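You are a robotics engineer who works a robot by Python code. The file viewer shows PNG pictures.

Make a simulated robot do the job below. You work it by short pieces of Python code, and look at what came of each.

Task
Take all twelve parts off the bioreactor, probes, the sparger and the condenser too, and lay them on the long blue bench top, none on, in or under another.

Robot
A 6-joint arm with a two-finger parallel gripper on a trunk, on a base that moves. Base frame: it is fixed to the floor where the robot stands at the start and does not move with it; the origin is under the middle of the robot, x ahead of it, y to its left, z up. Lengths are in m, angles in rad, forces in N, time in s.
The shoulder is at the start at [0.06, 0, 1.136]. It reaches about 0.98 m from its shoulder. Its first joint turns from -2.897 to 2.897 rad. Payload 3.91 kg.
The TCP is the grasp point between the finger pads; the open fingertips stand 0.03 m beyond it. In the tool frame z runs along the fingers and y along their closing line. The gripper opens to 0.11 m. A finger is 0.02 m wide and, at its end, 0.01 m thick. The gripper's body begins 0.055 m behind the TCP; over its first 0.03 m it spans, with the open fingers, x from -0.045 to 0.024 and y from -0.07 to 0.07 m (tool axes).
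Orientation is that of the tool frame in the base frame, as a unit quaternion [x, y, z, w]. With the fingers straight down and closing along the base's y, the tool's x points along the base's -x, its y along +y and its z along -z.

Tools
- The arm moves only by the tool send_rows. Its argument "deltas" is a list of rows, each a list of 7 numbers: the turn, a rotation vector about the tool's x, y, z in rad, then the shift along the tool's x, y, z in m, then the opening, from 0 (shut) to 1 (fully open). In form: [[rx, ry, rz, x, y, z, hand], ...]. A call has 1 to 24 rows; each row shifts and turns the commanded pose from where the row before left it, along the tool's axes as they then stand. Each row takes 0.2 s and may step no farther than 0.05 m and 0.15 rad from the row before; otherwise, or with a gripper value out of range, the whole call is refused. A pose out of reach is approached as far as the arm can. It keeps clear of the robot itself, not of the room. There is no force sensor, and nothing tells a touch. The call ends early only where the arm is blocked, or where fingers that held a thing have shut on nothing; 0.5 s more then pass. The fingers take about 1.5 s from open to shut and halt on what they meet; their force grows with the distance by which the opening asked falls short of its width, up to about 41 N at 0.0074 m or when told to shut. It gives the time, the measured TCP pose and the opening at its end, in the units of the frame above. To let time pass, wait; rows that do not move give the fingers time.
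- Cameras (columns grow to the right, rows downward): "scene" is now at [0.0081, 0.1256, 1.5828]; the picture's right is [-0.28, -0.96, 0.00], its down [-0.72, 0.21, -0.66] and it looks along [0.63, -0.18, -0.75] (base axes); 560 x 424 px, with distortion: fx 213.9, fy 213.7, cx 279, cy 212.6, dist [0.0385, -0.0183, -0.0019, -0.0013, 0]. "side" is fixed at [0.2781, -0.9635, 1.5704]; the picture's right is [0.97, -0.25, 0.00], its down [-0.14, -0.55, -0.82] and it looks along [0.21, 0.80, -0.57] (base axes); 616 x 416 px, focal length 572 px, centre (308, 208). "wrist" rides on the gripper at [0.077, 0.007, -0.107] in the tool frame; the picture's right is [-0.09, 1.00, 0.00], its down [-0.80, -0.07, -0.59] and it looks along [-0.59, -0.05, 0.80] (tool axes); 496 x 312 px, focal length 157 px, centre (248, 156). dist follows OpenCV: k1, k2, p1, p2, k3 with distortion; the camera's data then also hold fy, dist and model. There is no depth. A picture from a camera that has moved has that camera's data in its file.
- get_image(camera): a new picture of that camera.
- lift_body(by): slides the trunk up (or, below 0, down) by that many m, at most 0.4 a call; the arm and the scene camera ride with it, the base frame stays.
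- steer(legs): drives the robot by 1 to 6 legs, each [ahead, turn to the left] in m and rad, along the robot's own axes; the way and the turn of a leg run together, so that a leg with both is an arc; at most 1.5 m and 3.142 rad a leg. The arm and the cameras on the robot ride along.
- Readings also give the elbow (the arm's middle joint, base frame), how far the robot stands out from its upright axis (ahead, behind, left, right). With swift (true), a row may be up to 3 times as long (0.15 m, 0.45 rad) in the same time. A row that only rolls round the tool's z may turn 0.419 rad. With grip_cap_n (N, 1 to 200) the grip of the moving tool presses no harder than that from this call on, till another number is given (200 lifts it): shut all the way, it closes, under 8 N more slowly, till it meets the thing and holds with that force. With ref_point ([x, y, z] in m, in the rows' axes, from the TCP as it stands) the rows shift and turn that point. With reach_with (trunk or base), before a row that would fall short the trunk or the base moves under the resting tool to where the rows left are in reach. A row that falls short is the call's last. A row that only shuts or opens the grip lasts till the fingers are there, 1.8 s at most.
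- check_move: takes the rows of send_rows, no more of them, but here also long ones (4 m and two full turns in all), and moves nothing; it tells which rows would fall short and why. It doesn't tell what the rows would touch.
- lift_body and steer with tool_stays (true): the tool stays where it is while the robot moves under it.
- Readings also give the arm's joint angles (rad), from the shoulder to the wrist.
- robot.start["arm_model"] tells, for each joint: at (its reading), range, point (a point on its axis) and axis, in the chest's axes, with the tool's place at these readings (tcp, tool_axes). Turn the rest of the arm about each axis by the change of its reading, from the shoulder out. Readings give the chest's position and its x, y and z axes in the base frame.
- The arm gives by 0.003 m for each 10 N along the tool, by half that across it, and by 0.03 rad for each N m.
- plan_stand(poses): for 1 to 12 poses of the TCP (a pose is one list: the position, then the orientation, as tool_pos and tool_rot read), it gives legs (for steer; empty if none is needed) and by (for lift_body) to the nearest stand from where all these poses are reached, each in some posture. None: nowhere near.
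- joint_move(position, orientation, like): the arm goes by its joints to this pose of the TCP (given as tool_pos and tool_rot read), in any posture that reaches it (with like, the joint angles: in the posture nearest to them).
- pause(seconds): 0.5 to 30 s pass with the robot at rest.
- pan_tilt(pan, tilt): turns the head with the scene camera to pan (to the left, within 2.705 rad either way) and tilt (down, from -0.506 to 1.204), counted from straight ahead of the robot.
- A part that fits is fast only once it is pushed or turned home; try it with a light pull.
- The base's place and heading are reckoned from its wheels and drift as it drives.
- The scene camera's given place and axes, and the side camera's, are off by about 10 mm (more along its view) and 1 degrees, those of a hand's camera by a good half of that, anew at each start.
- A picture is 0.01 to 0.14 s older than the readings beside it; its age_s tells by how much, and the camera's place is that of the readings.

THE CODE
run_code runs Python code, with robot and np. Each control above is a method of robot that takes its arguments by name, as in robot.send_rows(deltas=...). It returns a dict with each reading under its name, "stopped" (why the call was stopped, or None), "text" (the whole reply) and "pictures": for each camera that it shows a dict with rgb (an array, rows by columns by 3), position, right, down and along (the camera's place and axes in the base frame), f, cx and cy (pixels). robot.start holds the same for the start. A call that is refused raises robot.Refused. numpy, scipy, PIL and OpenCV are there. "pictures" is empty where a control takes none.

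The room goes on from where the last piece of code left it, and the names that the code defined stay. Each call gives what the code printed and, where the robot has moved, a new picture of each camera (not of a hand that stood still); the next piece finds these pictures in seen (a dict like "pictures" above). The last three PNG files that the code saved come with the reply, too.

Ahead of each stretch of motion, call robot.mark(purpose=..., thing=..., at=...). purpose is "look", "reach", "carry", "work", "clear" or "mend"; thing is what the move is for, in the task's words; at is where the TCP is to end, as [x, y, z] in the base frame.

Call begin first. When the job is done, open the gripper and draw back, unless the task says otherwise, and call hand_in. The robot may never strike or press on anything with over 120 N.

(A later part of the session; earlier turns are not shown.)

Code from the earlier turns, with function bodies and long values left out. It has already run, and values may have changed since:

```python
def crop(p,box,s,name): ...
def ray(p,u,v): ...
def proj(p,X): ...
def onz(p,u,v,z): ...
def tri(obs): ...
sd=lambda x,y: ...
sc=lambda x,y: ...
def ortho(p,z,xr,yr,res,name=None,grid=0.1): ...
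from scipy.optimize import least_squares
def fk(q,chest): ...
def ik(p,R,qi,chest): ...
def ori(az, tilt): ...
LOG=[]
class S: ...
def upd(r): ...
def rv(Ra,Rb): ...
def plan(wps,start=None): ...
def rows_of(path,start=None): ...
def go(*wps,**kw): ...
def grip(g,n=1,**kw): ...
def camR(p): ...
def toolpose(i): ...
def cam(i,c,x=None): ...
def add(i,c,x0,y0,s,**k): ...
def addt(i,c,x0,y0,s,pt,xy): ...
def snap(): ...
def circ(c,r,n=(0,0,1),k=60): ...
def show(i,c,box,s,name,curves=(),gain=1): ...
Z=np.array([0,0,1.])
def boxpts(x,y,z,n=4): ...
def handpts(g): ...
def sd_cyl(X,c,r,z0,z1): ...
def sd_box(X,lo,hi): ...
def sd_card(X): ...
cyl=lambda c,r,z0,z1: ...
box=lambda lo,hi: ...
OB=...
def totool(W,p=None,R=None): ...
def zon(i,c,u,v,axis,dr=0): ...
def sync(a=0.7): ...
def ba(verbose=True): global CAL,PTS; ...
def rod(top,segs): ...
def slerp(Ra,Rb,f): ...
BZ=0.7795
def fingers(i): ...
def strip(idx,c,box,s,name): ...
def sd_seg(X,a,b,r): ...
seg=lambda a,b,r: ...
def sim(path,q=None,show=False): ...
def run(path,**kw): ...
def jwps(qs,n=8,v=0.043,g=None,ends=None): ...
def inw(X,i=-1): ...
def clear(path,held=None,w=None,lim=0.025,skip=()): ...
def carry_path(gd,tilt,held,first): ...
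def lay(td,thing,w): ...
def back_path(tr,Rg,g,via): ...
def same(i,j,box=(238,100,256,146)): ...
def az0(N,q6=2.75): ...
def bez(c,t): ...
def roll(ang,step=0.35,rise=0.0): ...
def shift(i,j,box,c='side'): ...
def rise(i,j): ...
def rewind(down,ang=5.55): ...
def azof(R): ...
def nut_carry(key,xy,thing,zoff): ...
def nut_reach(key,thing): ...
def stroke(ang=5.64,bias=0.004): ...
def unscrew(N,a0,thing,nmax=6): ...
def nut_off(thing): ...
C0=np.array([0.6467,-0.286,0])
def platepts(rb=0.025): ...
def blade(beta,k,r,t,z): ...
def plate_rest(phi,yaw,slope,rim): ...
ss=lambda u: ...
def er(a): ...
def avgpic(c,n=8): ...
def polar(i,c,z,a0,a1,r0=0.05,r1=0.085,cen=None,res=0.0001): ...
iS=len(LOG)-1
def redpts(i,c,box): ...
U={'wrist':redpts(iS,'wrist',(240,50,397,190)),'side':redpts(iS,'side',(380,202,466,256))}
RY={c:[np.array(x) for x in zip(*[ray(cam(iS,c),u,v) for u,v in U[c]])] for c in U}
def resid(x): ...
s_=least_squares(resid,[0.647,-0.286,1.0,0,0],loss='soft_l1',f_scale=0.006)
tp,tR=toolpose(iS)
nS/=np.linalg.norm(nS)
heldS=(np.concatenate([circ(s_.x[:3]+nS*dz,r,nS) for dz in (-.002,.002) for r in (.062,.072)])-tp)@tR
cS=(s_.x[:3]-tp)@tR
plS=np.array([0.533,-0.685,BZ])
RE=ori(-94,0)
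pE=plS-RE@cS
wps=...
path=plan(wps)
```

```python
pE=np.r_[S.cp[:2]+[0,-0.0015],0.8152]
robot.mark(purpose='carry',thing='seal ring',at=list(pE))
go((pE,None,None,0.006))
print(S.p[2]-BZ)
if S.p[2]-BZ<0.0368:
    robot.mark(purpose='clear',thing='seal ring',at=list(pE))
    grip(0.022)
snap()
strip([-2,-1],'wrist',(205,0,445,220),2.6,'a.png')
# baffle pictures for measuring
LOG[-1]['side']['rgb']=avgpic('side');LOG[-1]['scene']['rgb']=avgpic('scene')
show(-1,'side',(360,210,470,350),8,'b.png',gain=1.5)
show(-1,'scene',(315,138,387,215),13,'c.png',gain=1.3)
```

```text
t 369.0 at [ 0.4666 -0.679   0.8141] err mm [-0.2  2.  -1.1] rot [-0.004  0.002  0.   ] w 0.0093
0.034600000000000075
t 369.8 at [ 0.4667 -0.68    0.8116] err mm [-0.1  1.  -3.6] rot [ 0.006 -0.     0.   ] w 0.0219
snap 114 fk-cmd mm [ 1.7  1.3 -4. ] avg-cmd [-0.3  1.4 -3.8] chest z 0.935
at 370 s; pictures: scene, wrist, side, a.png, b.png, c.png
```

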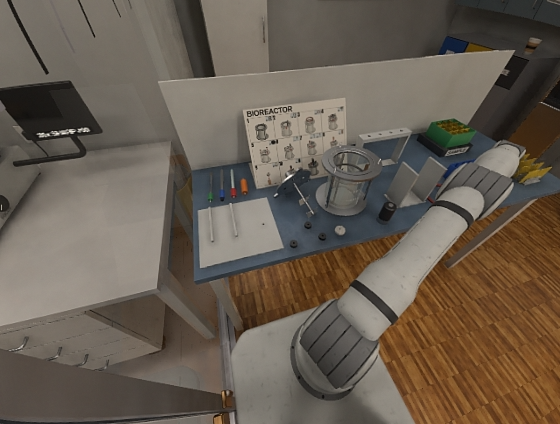

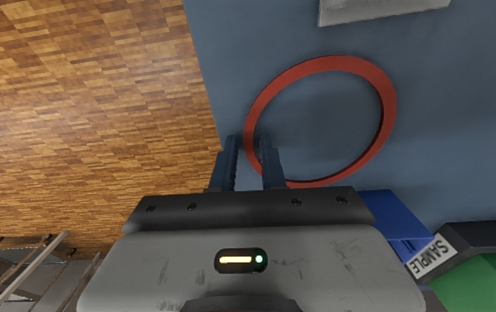

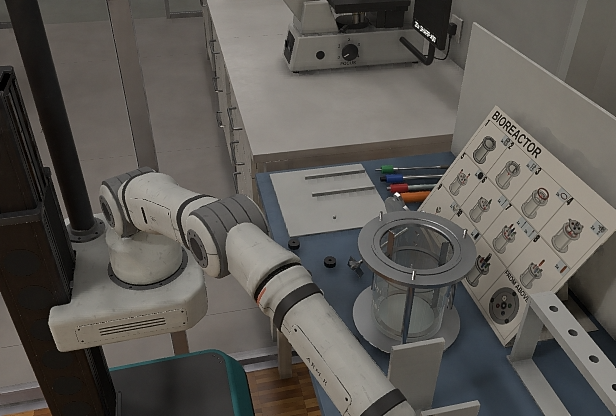

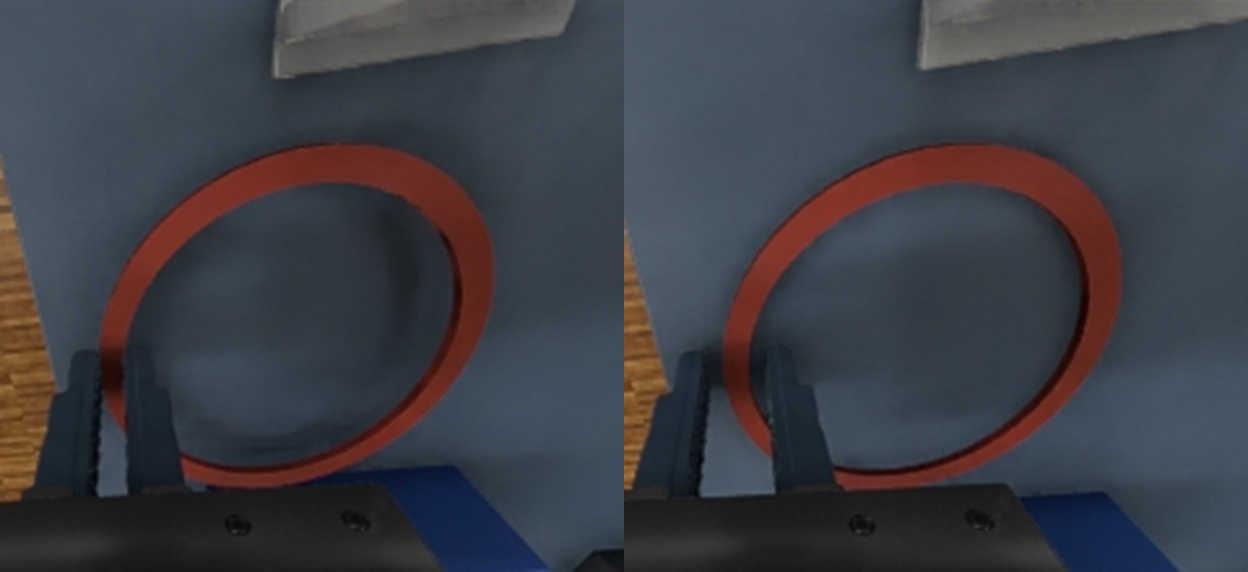

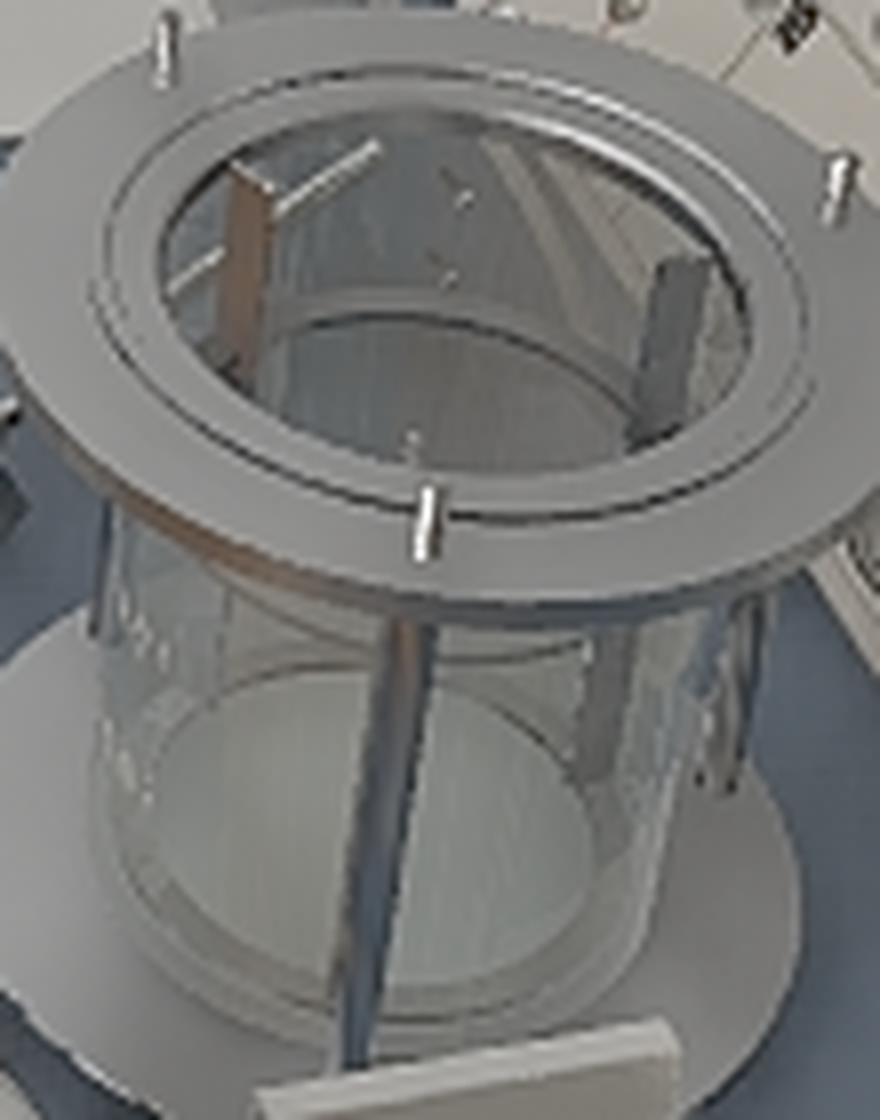

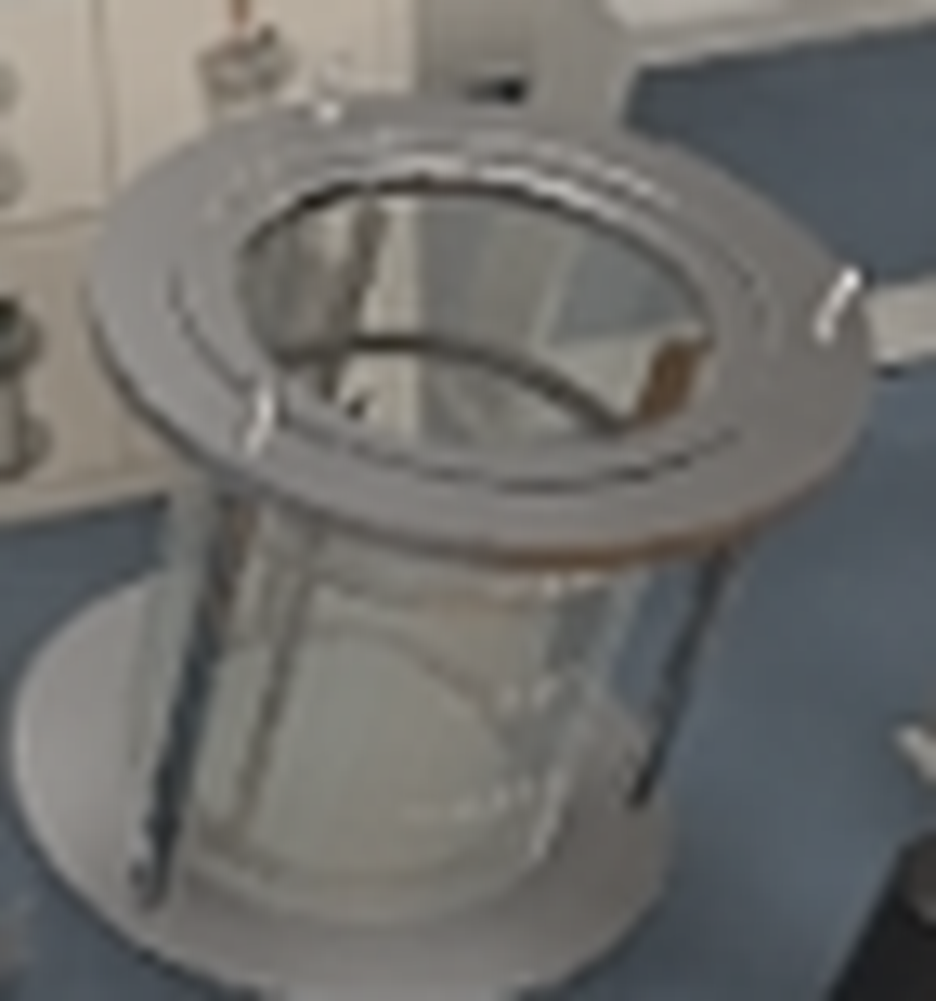

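```python
w_,s_c=cam(108,'wrist'),cam(114,'side')
def pol(X): d=X[:2]-C0[:2];return 'r %.4f ang %.1f z %.4f'%(np.hypot(*d),np.degrees(np.arctan2(d[1],d[0])),X[2])
for n,a,b in [('0 top in',(344.2,120.7),(442.5,243)),('0 top out',(354.7,120.3),(449,241.9)),('-120 top in',(281.7,151.2),(411.6,264.6)),('0 bot in',(306.3,87.5),(431.5,308.7))]:
    X,e=tri([(w_,*a),(s_c,*b)]);print(n,X,pol(X),e)
for n,a in [('120 in',(394.1,234)),('120 out',(389.1,230.3))]: print(n,pol(onz(s_c,*a,0.944)))
for n,a in [('0',(306.3,87.5)),('-120',(269.7,110.8)),('120',(287.8,87.2))]: print(n,[pol(onz(w_,*a,z)) for z in (0.79,0.80)])
def bafcurves(c=C0,z0=0.797,z1=0.944,ri=0.046,ro=0.058,zr=0.885,a0=0):
    c=np.r_[c[:2],0]
    return [[c+r*er(a+a0)+Z*z for r,z in ((ri,z0),(ri,z1),(ro,z1),(ro,z0),(ri,z0))] for a in (0,120,240)]+[circ(c+Z*z,ro) for z in (z0,zr)]
show(108,'wrist',(240,45,385,180),7,'a.png',curves=bafcurves(),gain=1.3)
show(114,'side',(360,210,470,350),8,'b.png',curves=bafcurves(),gain=1.5)
```

```text
0 top in [ 0.6949 -0.2877  0.9548] r 0.0482 ang -2.0 z 0.9548 [0.0004, 0.0004]
0 top out [ 0.707  -0.2879  0.9551] r 0.0604 ang -1.8 z 0.9551 [0.0003, 0.0003]
-120 top in [ 0.6215 -0.3276  0.9547] r 0.0486 ang -121.2 z 0.9547 [0.0003, 0.0003]
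0 bot in [ 0.6959 -0.2882  0.7954] r 0.0493 ang -2.5 z 0.7954 [0.0014, 0.0014]
120 in r 0.0575 ang 107.7 z 0.9440
120 out r 0.0708 ang 108.4 z 0.9440
0 ['r 0.0496 ang -3.7 z 0.7900', 'r 0.0463 ang -0.7 z 0.8000']
-120 ['r 0.0533 ang -118.0 z 0.7900', 'r 0.0504 ang -121.1 z 0.8000']
120 ['r 0.0117 ang 0.9 z 0.7900', 'r 0.0100 ang 15.8 z 0.8000']
at 370 s; pictures: a.png, b.png
```

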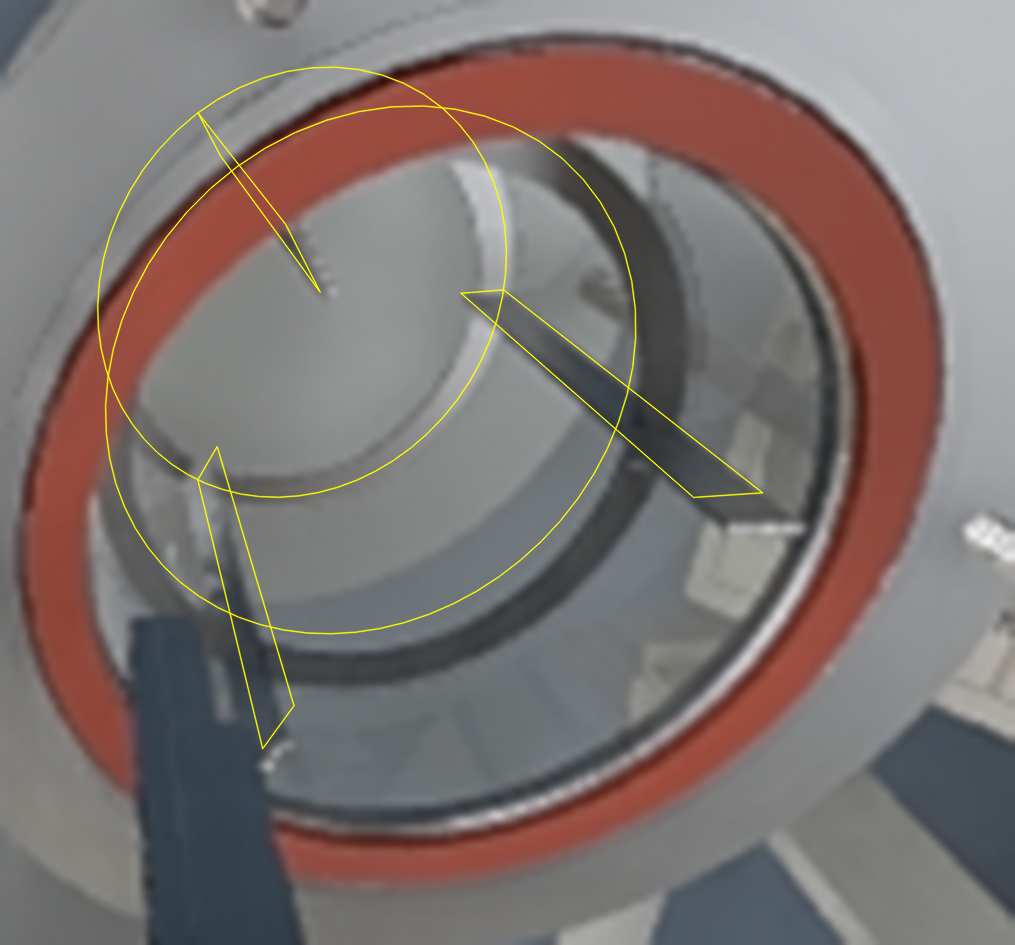

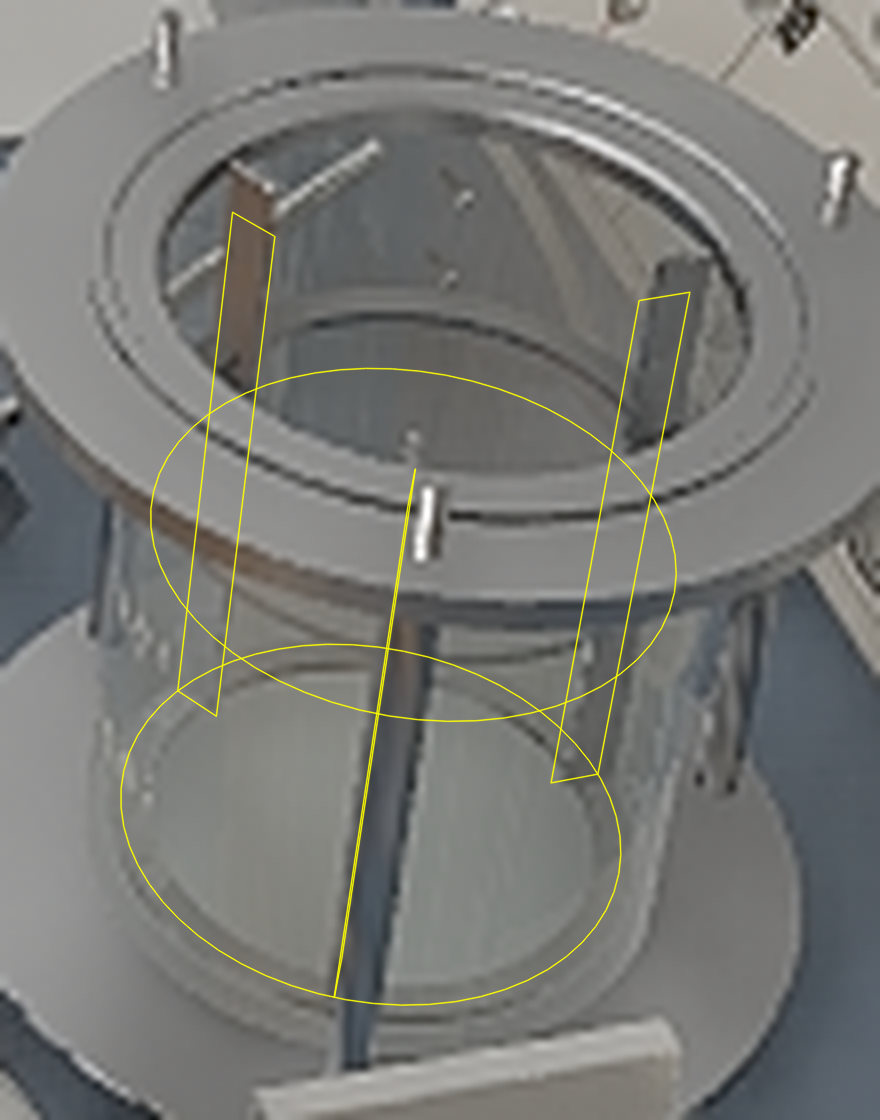

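```python
T=[]
for n,a,b in [('0',(344.2,120.7),(442.5,243)),('-120',(281.7,151.2),(411.6,264.6)),('120',(287.8,87.2),(394.1,234))]:
    X,e=tri([(w_,*a),(s_c,*b)]);print(n,X,pol(X),e);T.append(X)
CB=np.mean(T,0);print(CB)
def bafcurves(c=CB,z0=0.795,z1=0.955,ri=0.0485,ro=0.0605,zr=0.902,a0=-1.5):
    c=np.r_[c[:2],0]
    return [[c+r*er(a+a0)+Z*z for r,z in ((ri,z0),(ri,z1),(ro,z1),(ro,z0),(ri,z0))] for a in (0,120,240)]+[circ(c+Z*z,ro) for z in (z0,zr)]
show(108,'wrist',(240,45,385,180),7,'a.png',curves=bafcurves(),gain=1.3)
show(114,'side',(360,210,470,350),8,'b.png',curves=bafcurves()+[circ(C0+Z*0.9595,0.0615)],gain=1.5)
show(112,'wrist',(240,40,385,180),7,'c.png',gain=1.3)
```

```text
0 [ 0.6949 -0.2877  0.9548] r 0.0482 ang -2.0 z 0.9548 [0.0004, 0.0004]
-120 [ 0.6215 -0.3276  0.9547] r 0.0486 ang -121.2 z 0.9547 [0.0003, 0.0003]
120 [ 0.6235 -0.244   0.9549] r 0.0480 ang 119.0 z 0.9549 [0.0004, 0.0004]
[ 0.6466 -0.2864  0.9548]
at 370 s; pictures: a.png, b.png, c.png
```

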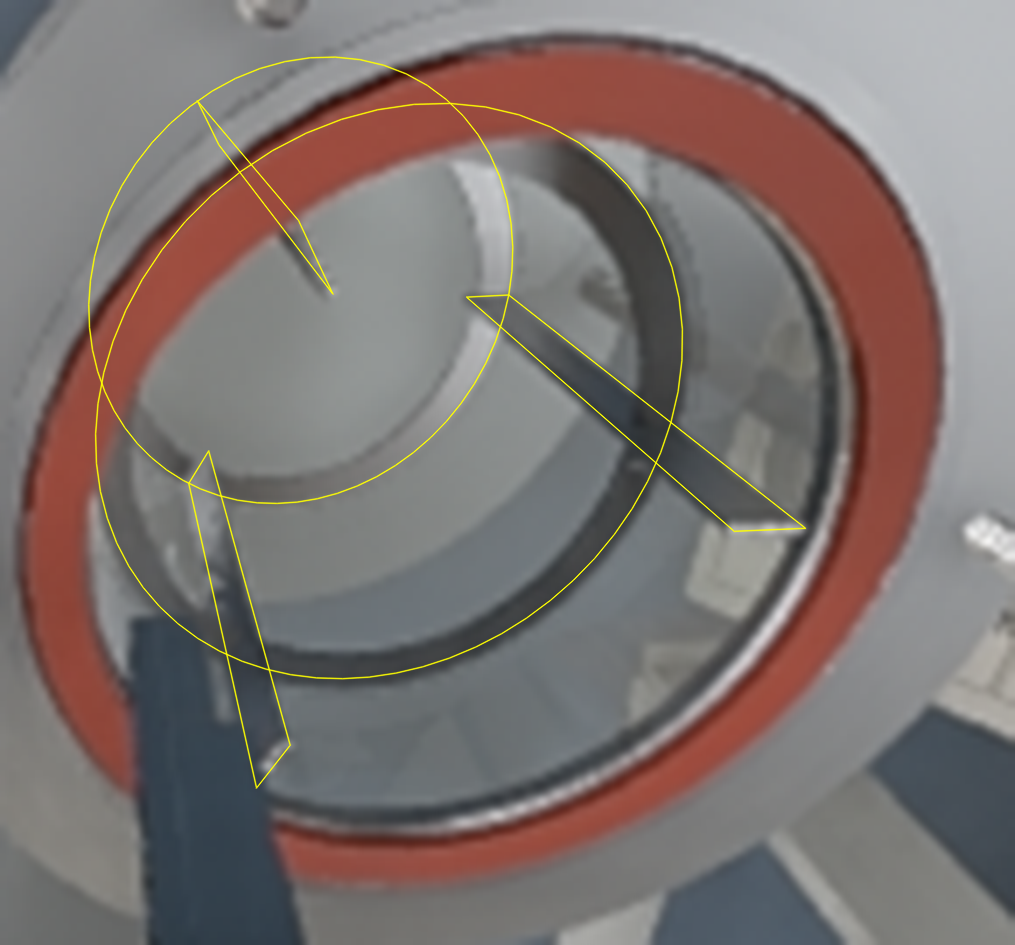

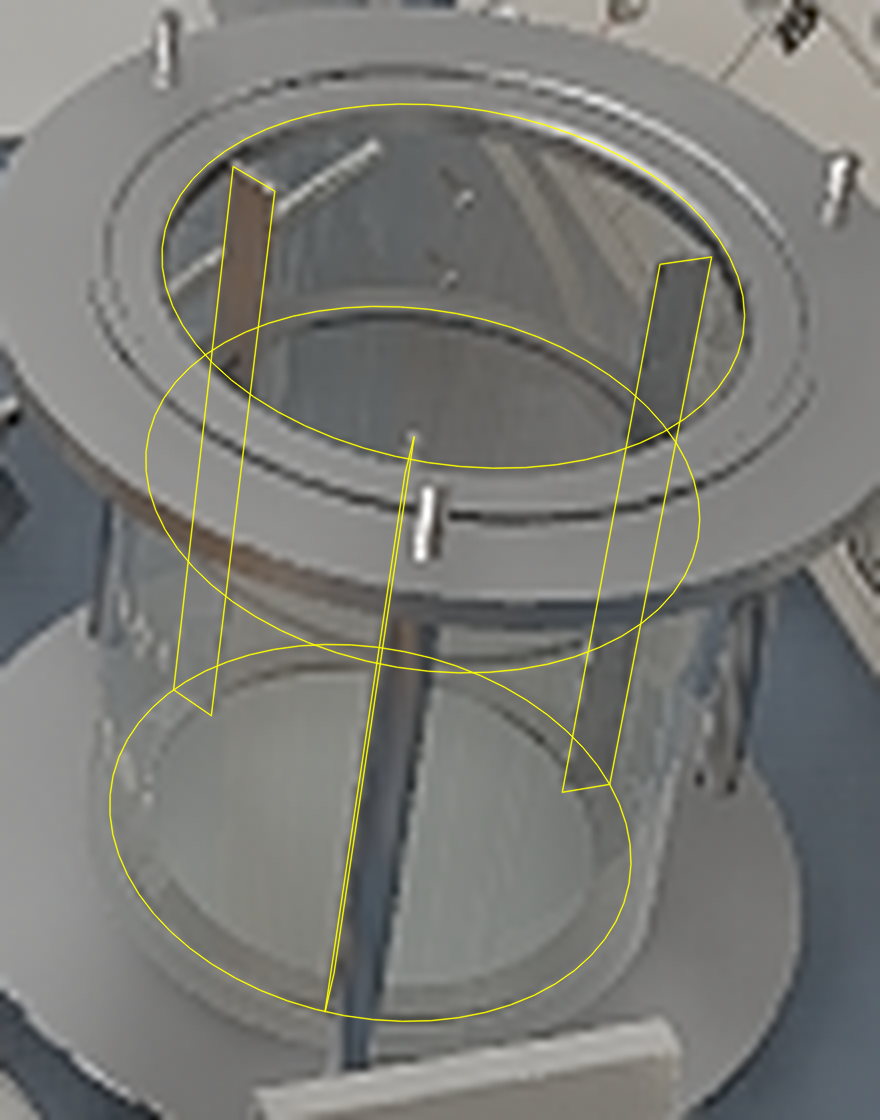

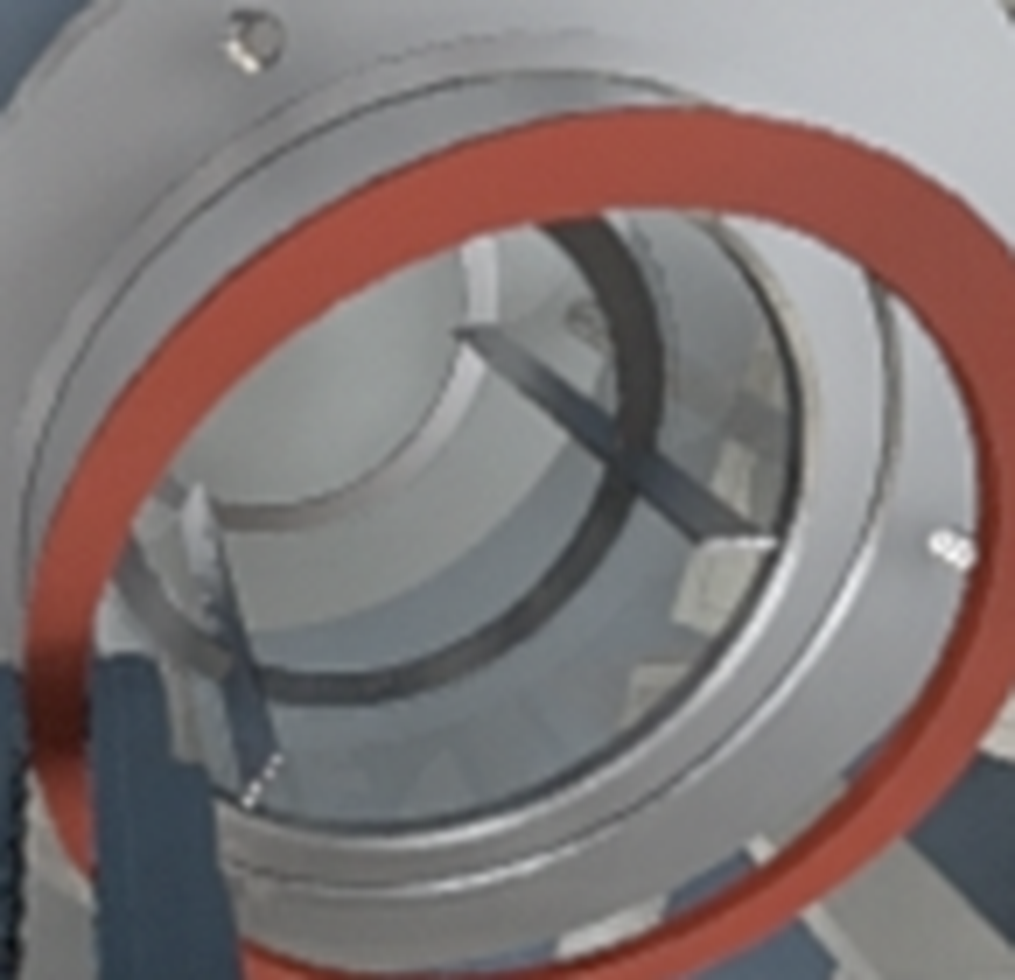

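```python
OB['seal']=cyl(np.array([0.533,-0.685,0]),0.072,BZ,BZ+0.004)
aB=-121.5;RB=ori(aB,0);gB=np.r_[CB[:2],0]+0.046*er(aB)+Z*0.959
preB=gB+Z*0.04
wps=[(S.cp+[-0.003,0.003,0.05],None,None,0.03,0.025),(np.array([0.445,-0.57,1.01]),ori(-98,0),0.016,0.045,0.06),(np.r_[gB[:2]+[-0.008,-0.012],1.045],RB,0.013,0.045,0.025),(preB,None,None,0.02)]
path=plan(wps);Q=sim(path);clear(path[3:],lim=0.035)
assert S.ikerr<0.002 and S.clr>0.005
robot.mark(purpose='clear',thing='seal ring',at=list(path[2][0]))
print([p[0].round(3) for p in path[:5]])
```

```text
rows 18 ik err 0.0000 maxstep [0.07 0.11 0.12 0.   0.04 0.14] min [0.64 0.37 0.74 0.   1.23 0.46] max [1.18 1.09 1.52 0.   1.37 1.48] end [0.64 0.39 1.52 0.   1.23 1.48]
near: fing-flange 3mm@14, fing-vessel 19mm@14, fing-postR 22mm@12, fing-studs 24mm@12
Traceback (most recent call last):
  File "code89", line 6, in <module>
    assert S.ikerr<0.002 and S.clr>0.005
           ^^^^^^^^^^^^^^^^^^^^^^^^^^^^^
AssertionError
at 370 s; pictures: none, as the robot has not moved
```

```python
def annulus(c,r0,r1,z0,z1):
    def f(X):
        r=np.linalg.norm(X[:,:2]-c[:2],axis=1);a=np.maximum(r0-r,r-r1);b=np.maximum(z0-X[:,2],X[:,2]-z1)
        return np.hypot(np.maximum(a,0),np.maximum(b,0))+np.minimum(np.maximum(a,b),0)
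    return f
OB['flange']=annulus(C0,0.0623,0.103,0.952,0.962);OB['vessel']=annulus(C0,0.0623,0.068,BZ,0.955)
clear(path[3:],lim=0.035)
assert S.ikerr<0.002 and S.clr>0.005
robot.mark(purpose='clear',thing='seal ring',at=list(path[2][0]))
run(path[:3])
robot.mark(purpose='reach',thing='baffle',at=list(gB))
run(path[3:])
snap();LOG[-1]['wrist']['rgb']=avgpic('wrist')
show(-1,'wrist',(150,0,340,190),5.5,'a.png',curves=bafcurves(),gain=1.3)
show(-1,'wrist',(205,100,285,170),12,'b.png',gain=1.3)
show(-1,'side',(360,180,470,300),8,'c.png',gain=1.4)
```

```text
near: fing-flange 8mm@14, fing-vessel 14mm@14, fing-postR 22mm@12, fing-studs 24mm@12
t 370.9 at [ 0.4631 -0.672   0.8669] err mm [ 0.2  0.1 -3.3] rot [ 0.006 -0.     0.004] w 0.0219
t 374.2 at [ 0.6233 -0.3243  0.9967] err mm [ 0.7  1.4 -2.3] rot [-0.001 -0.003 -0.003] w 0.0131
snap 115 fk-cmd mm [ 2.5  0.8 -1.7] avg-cmd [ 1.   1.3 -2.8] chest z 0.935
at 374 s; pictures: scene, wrist, side, a.png, b.png, c.png
```

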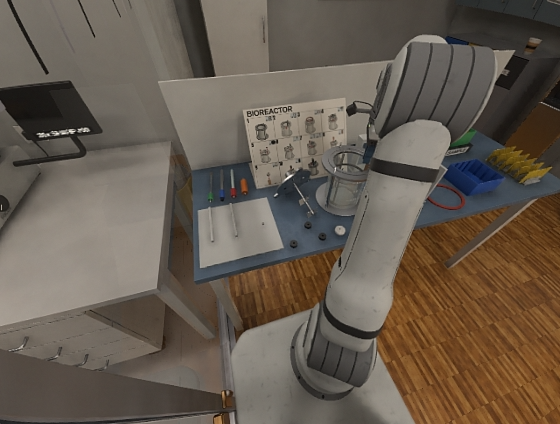

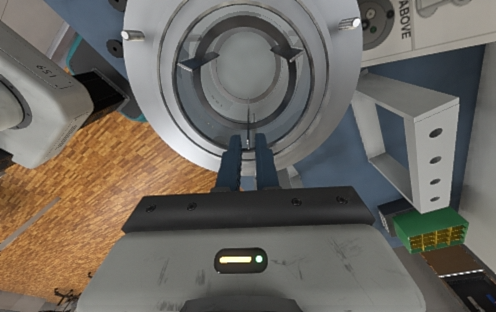

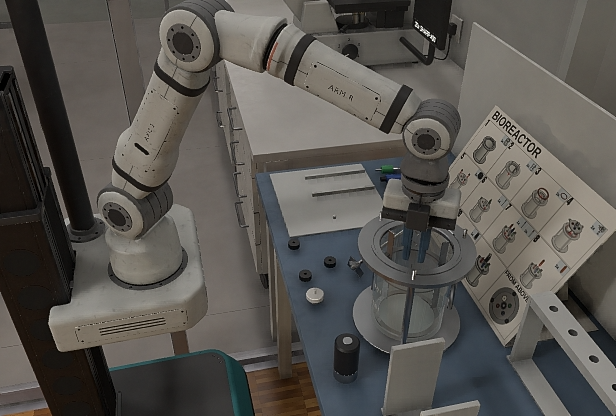

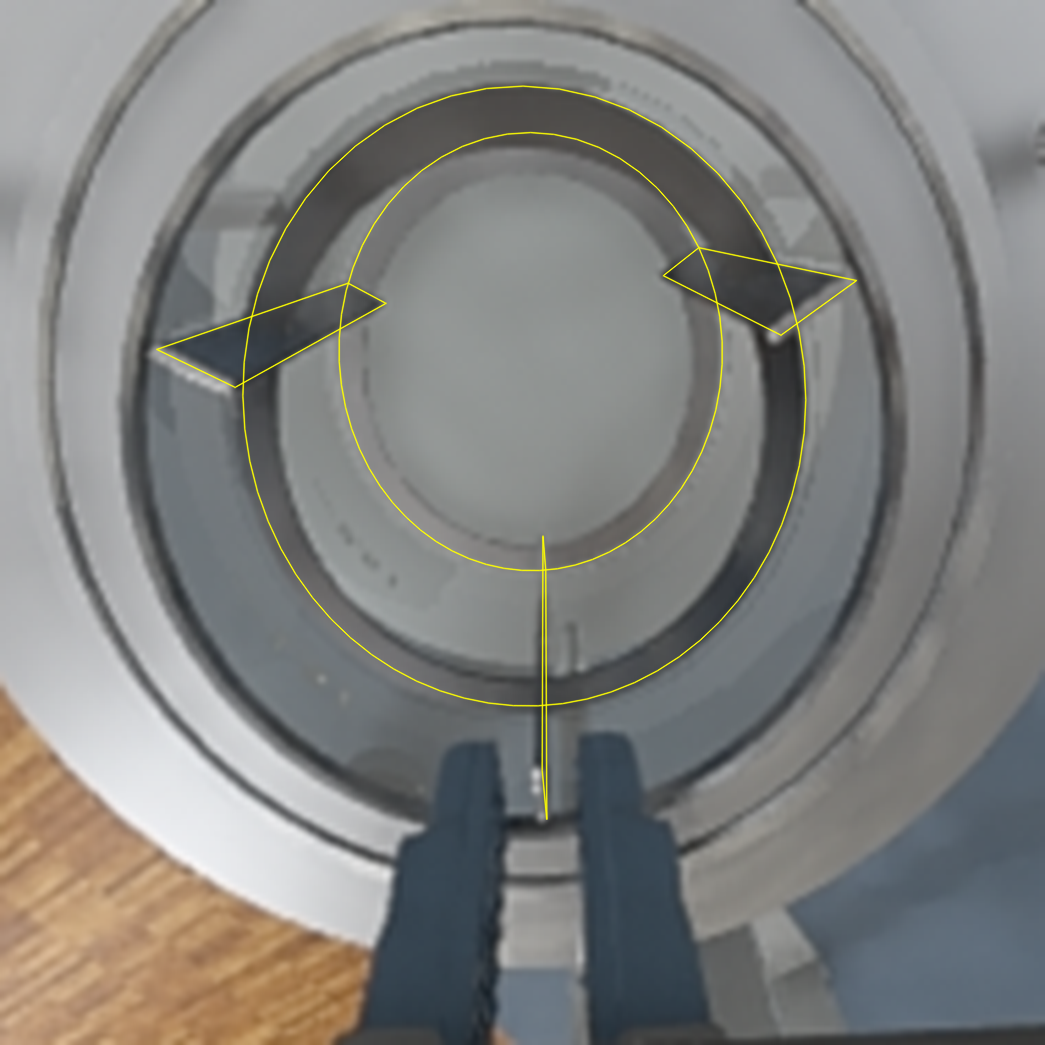

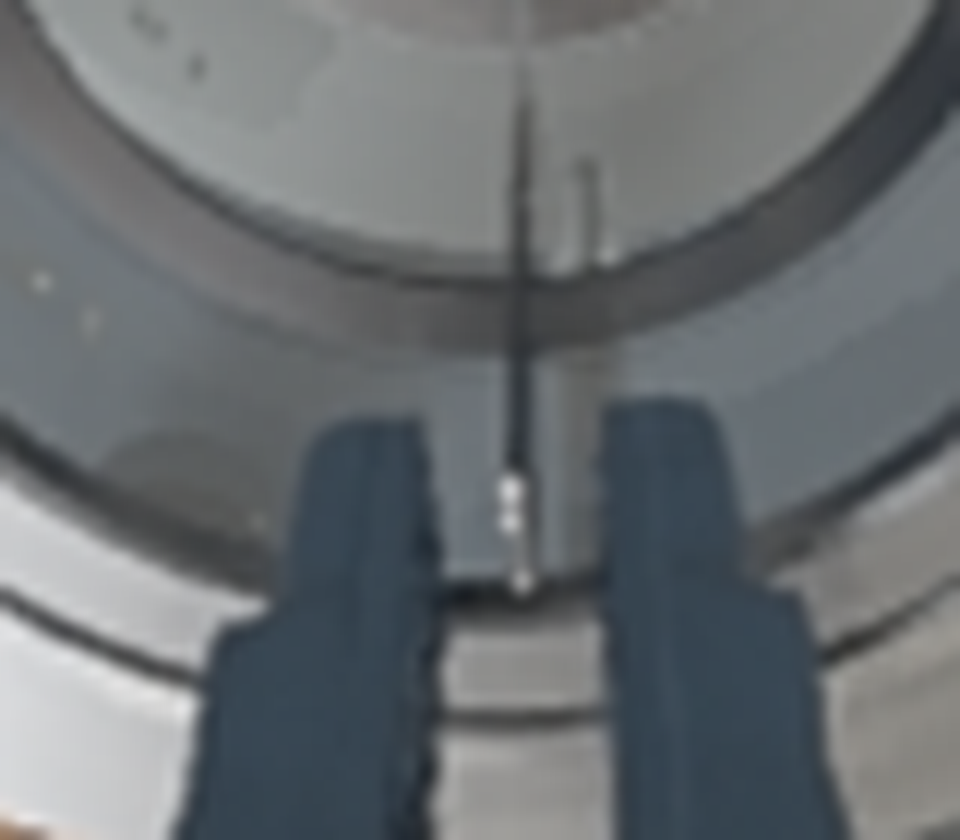

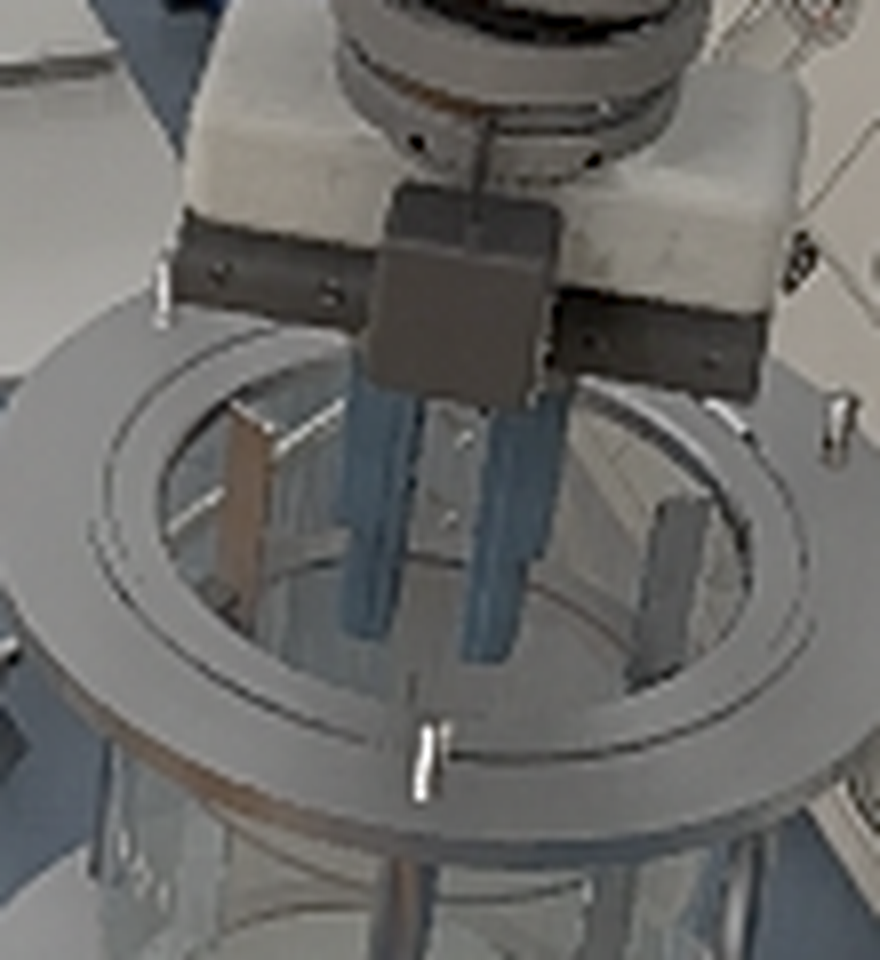

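```python
tp,tR=toolpose(len(LOG)-1)
X=onz(cam(-1,'wrist'),205+517/12,100+475/12,0.955);d=(X-tp)@tR;print('strip inner top in tool',d)
tgt=S.cp+tR@np.array([d[0]+0.0028,d[1],0]);tgt[2]=0.9605;print(tgt,gB)
assert np.linalg.norm(tgt[:2]-gB[:2])<0.003
robot.mark(purpose='reach',thing='baffle',at=list(tgt))
go((tgt,None,None,0.012))
snap()
ok=S.p[2]-S.cp[2]<0.0015
if ok: grip(0.0,grip_cap_n=200)
snap()
strip([-2,-1],'wrist',(150,0,340,190),3.3,'a.png')
strip([-2,-1],'side',(350,190,480,360),4.8,'b.png')
```

```text
strip inner top in tool [-0.0036 -0.0007  0.0412]
[ 0.6216 -0.326   0.9605] [ 0.6226 -0.3257  0.959 ]
t 375.5 at [ 0.6215 -0.3255  0.9569] err mm [-0.1  0.5 -3.6] rot [-0.001 -0.003 -0.003] w 0.0131
snap 116 fk-cmd mm [ 1.7  0.5 -2.7] avg-cmd [-0.3  0.8 -3.5] chest z 0.935
t 376.3 at [ 0.6216 -0.3256  0.957 ] err mm [ 0.   0.4 -3.5] rot [ 0.001 -0.002 -0.003] w 0.0016
snap 117 fk-cmd mm [ 2.4  1.4 -3.1] avg-cmd [-0.2  0.8 -3.5] chest z 0.935
at 376 s; pictures: scene, wrist, side, a.png, b.png
```

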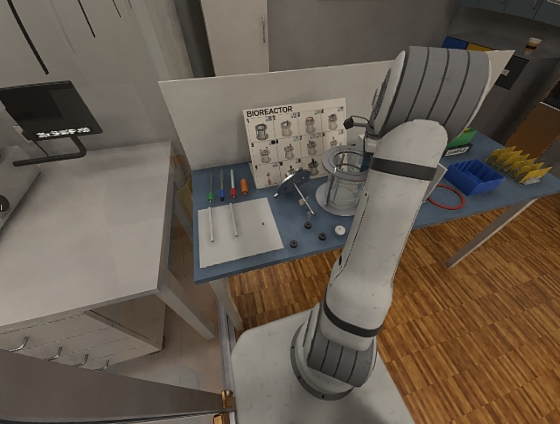

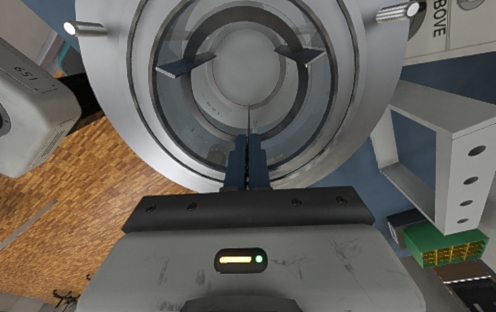

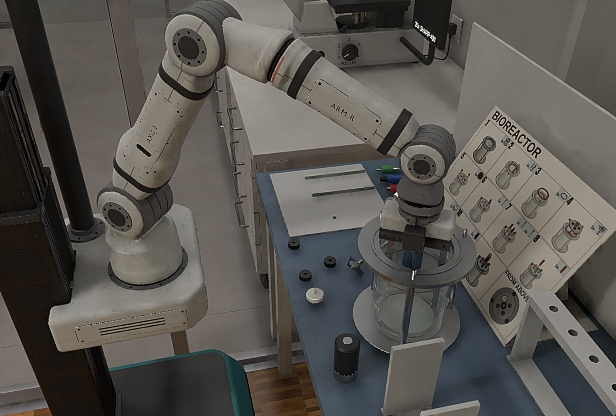

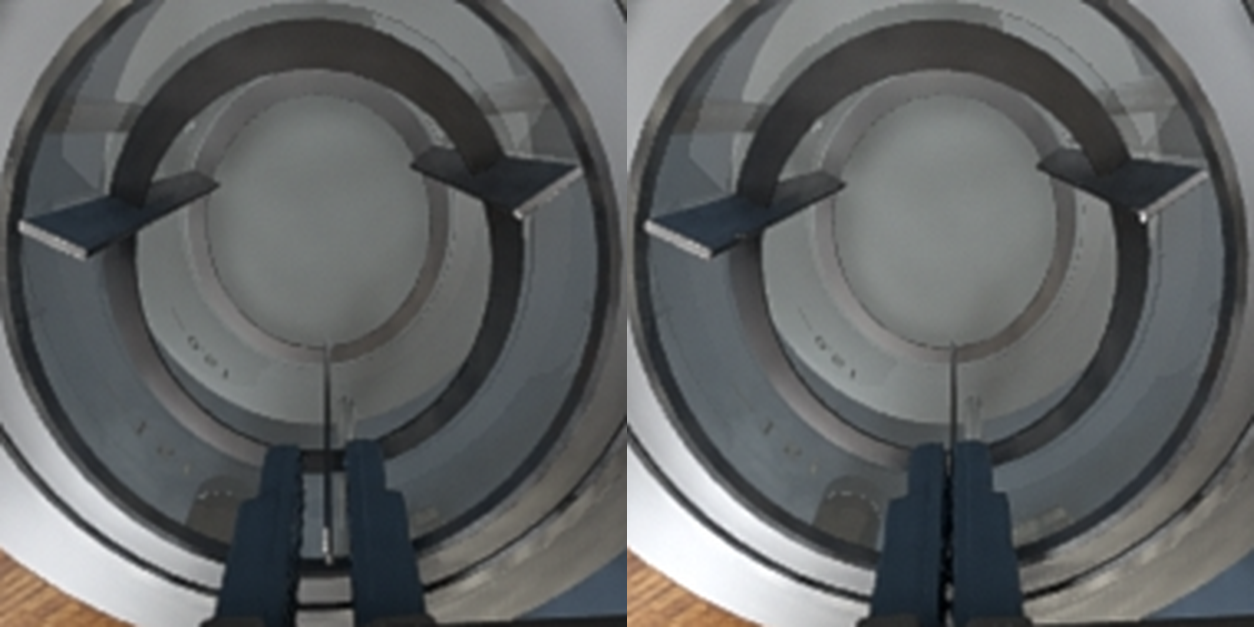

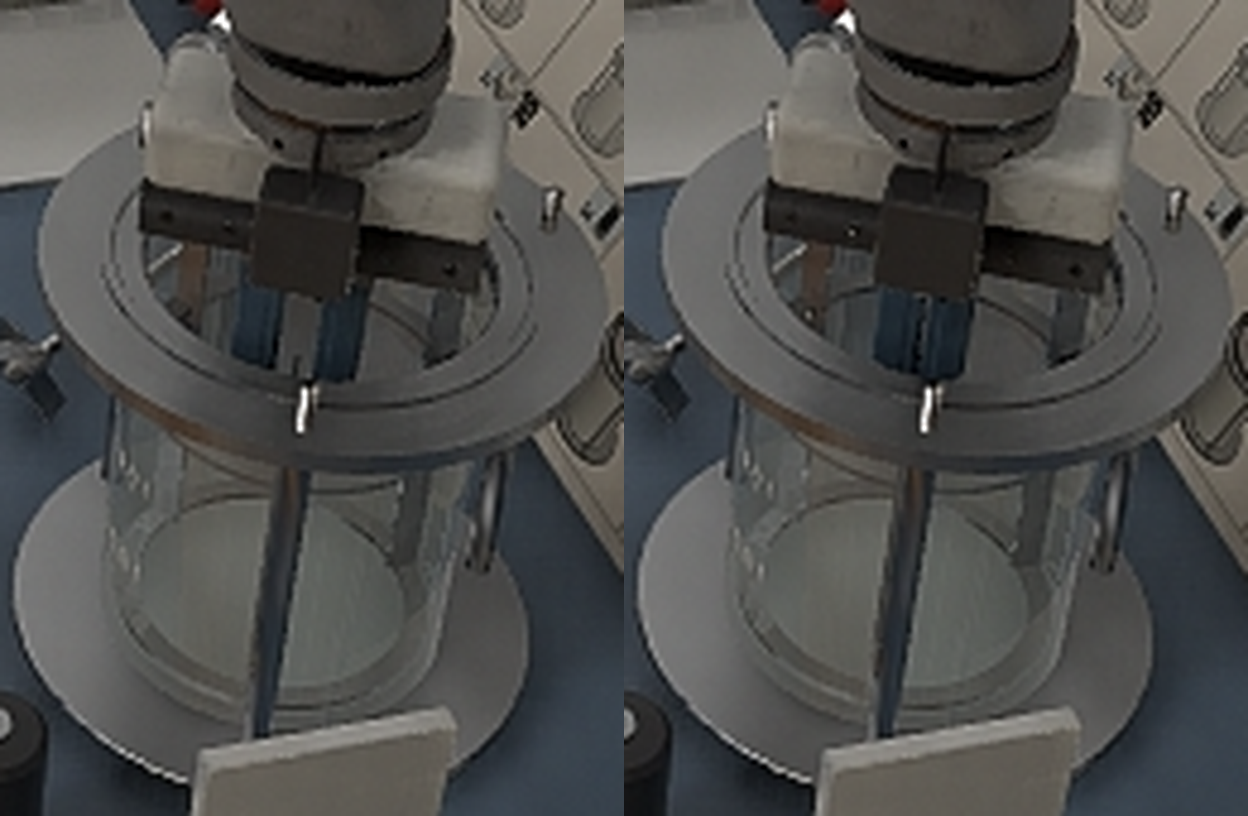

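```python
iB=len(LOG)-1;tB,RBm=toolpose(iB)
heldB=(np.concatenate([circ(np.r_[CB[:2],z],0.0605) for z in (0.794,0.903)]+[np.r_[CB[:2],0]+0.0605*er(a-1.5)+Z*np.linspace(0.794,0.955,17)[:,None] for a in (0,120,240)])-tB)@RBm
plB=np.array([0.698,-0.483,BZ])
robot.mark(purpose='carry',thing='baffle',at=list(plB+0.046*er(aB)+Z*0.163))
go((S.cp+Z*0.008,None,None,0.003,0.003),(S.cp+Z*0.025,None,None,0.008))
snap()
print('foot shift px',shift(iB,-1,(348,300,380,345)))
strip([-2,-1],'wrist',(150,0,340,190),3.3,'a.png')
strip([-2,-1],'side',(350,190,480,360),4.8,'b.png')
```

```text
t 377.9 at [ 0.6212 -0.3251  0.9836] err mm [-0.4  0.9 -1.9] rot [-0.003 -0.004 -0.003] w 0.0016
snap 118 fk-cmd mm [ 1.1  0.3 -0.8] avg-cmd [-0.8  0.9 -1.8] chest z 0.935
foot shift px [ 0.03 -0.04]
at 378 s; pictures: scene, wrist, side, a.png, b.png
```

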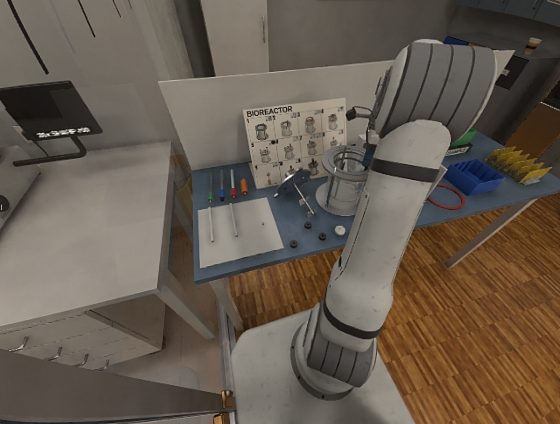

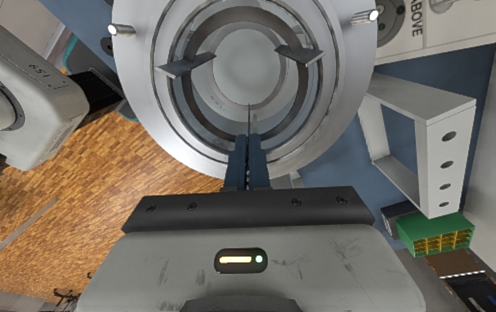

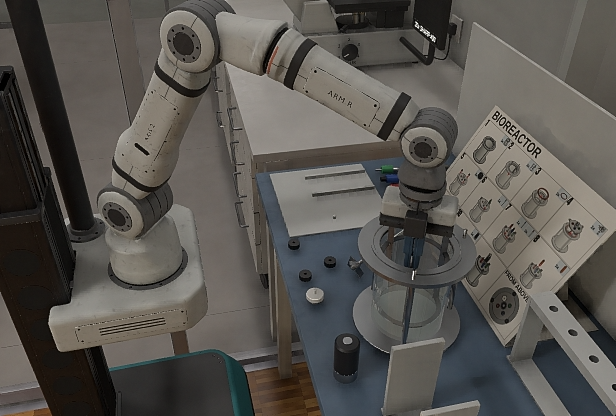

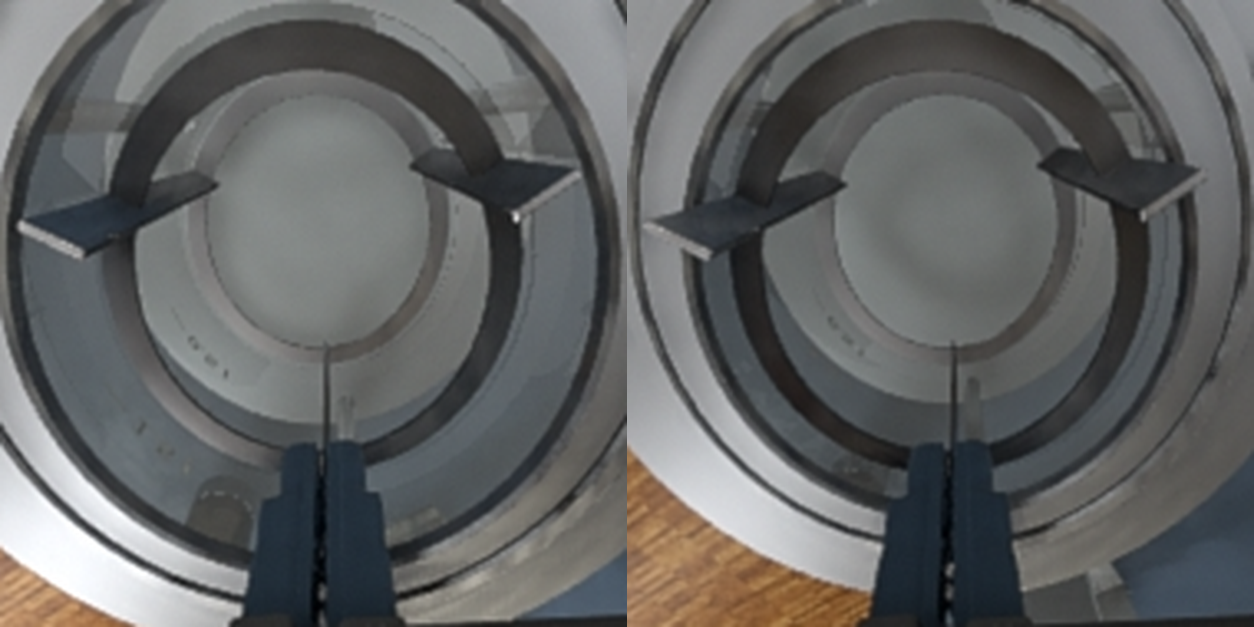

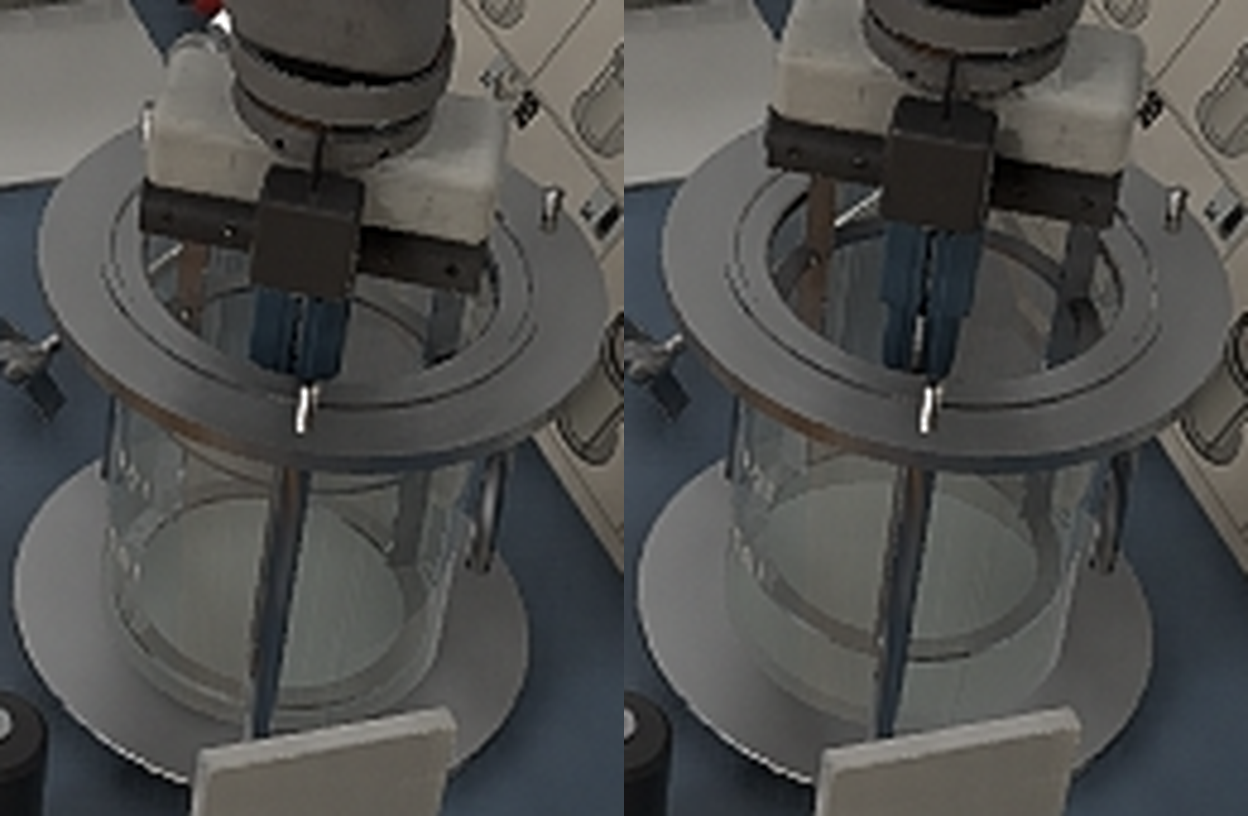

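```python
def trunk(by):
    z0=S.ch[2];r=robot.lift_body(by=by);upd(r);S.cp=S.cp+Z*(S.ch[2]-z0);print(r['time'],r['stopped'],S.p,((S.p-S.cp)*1000).round(1),S.w);assert not r['stopped']
trunk(0.08);snap();sh=shift(iB,-1,(348,300,380,345));print(sh)
if np.abs(sh).max()<0.4:
    trunk(0.10);snap();print(shift(iB,-1,(348,300,380,345)))
strip([-2,-1],'wrist',(150,0,340,190),3.3,'a.png')
strip([-2,-1],'side',(340,60,490,360),3.6,'b.png')
```

```text
379.5 None [ 0.6227 -0.3253  1.0645] [ 1.1  0.7 -1.3] 0.0016
snap 119 fk-cmd mm [ 1.3  0.2 -2.1] avg-cmd [ 0.4  0.8 -2.2] chest z 1.0153
[0.15 0.01]
381.3 None [ 0.6206 -0.3257  1.1626] [-1.   0.3 -3.4] 0.0016
snap 120 fk-cmd mm [ 1.5 -0.  -2.4] avg-cmd [-1.2  0.8 -3.5] chest z 1.1155
[ 0.12 -0.05]
at 381 s; pictures: scene, wrist, side, a.png, b.png
```

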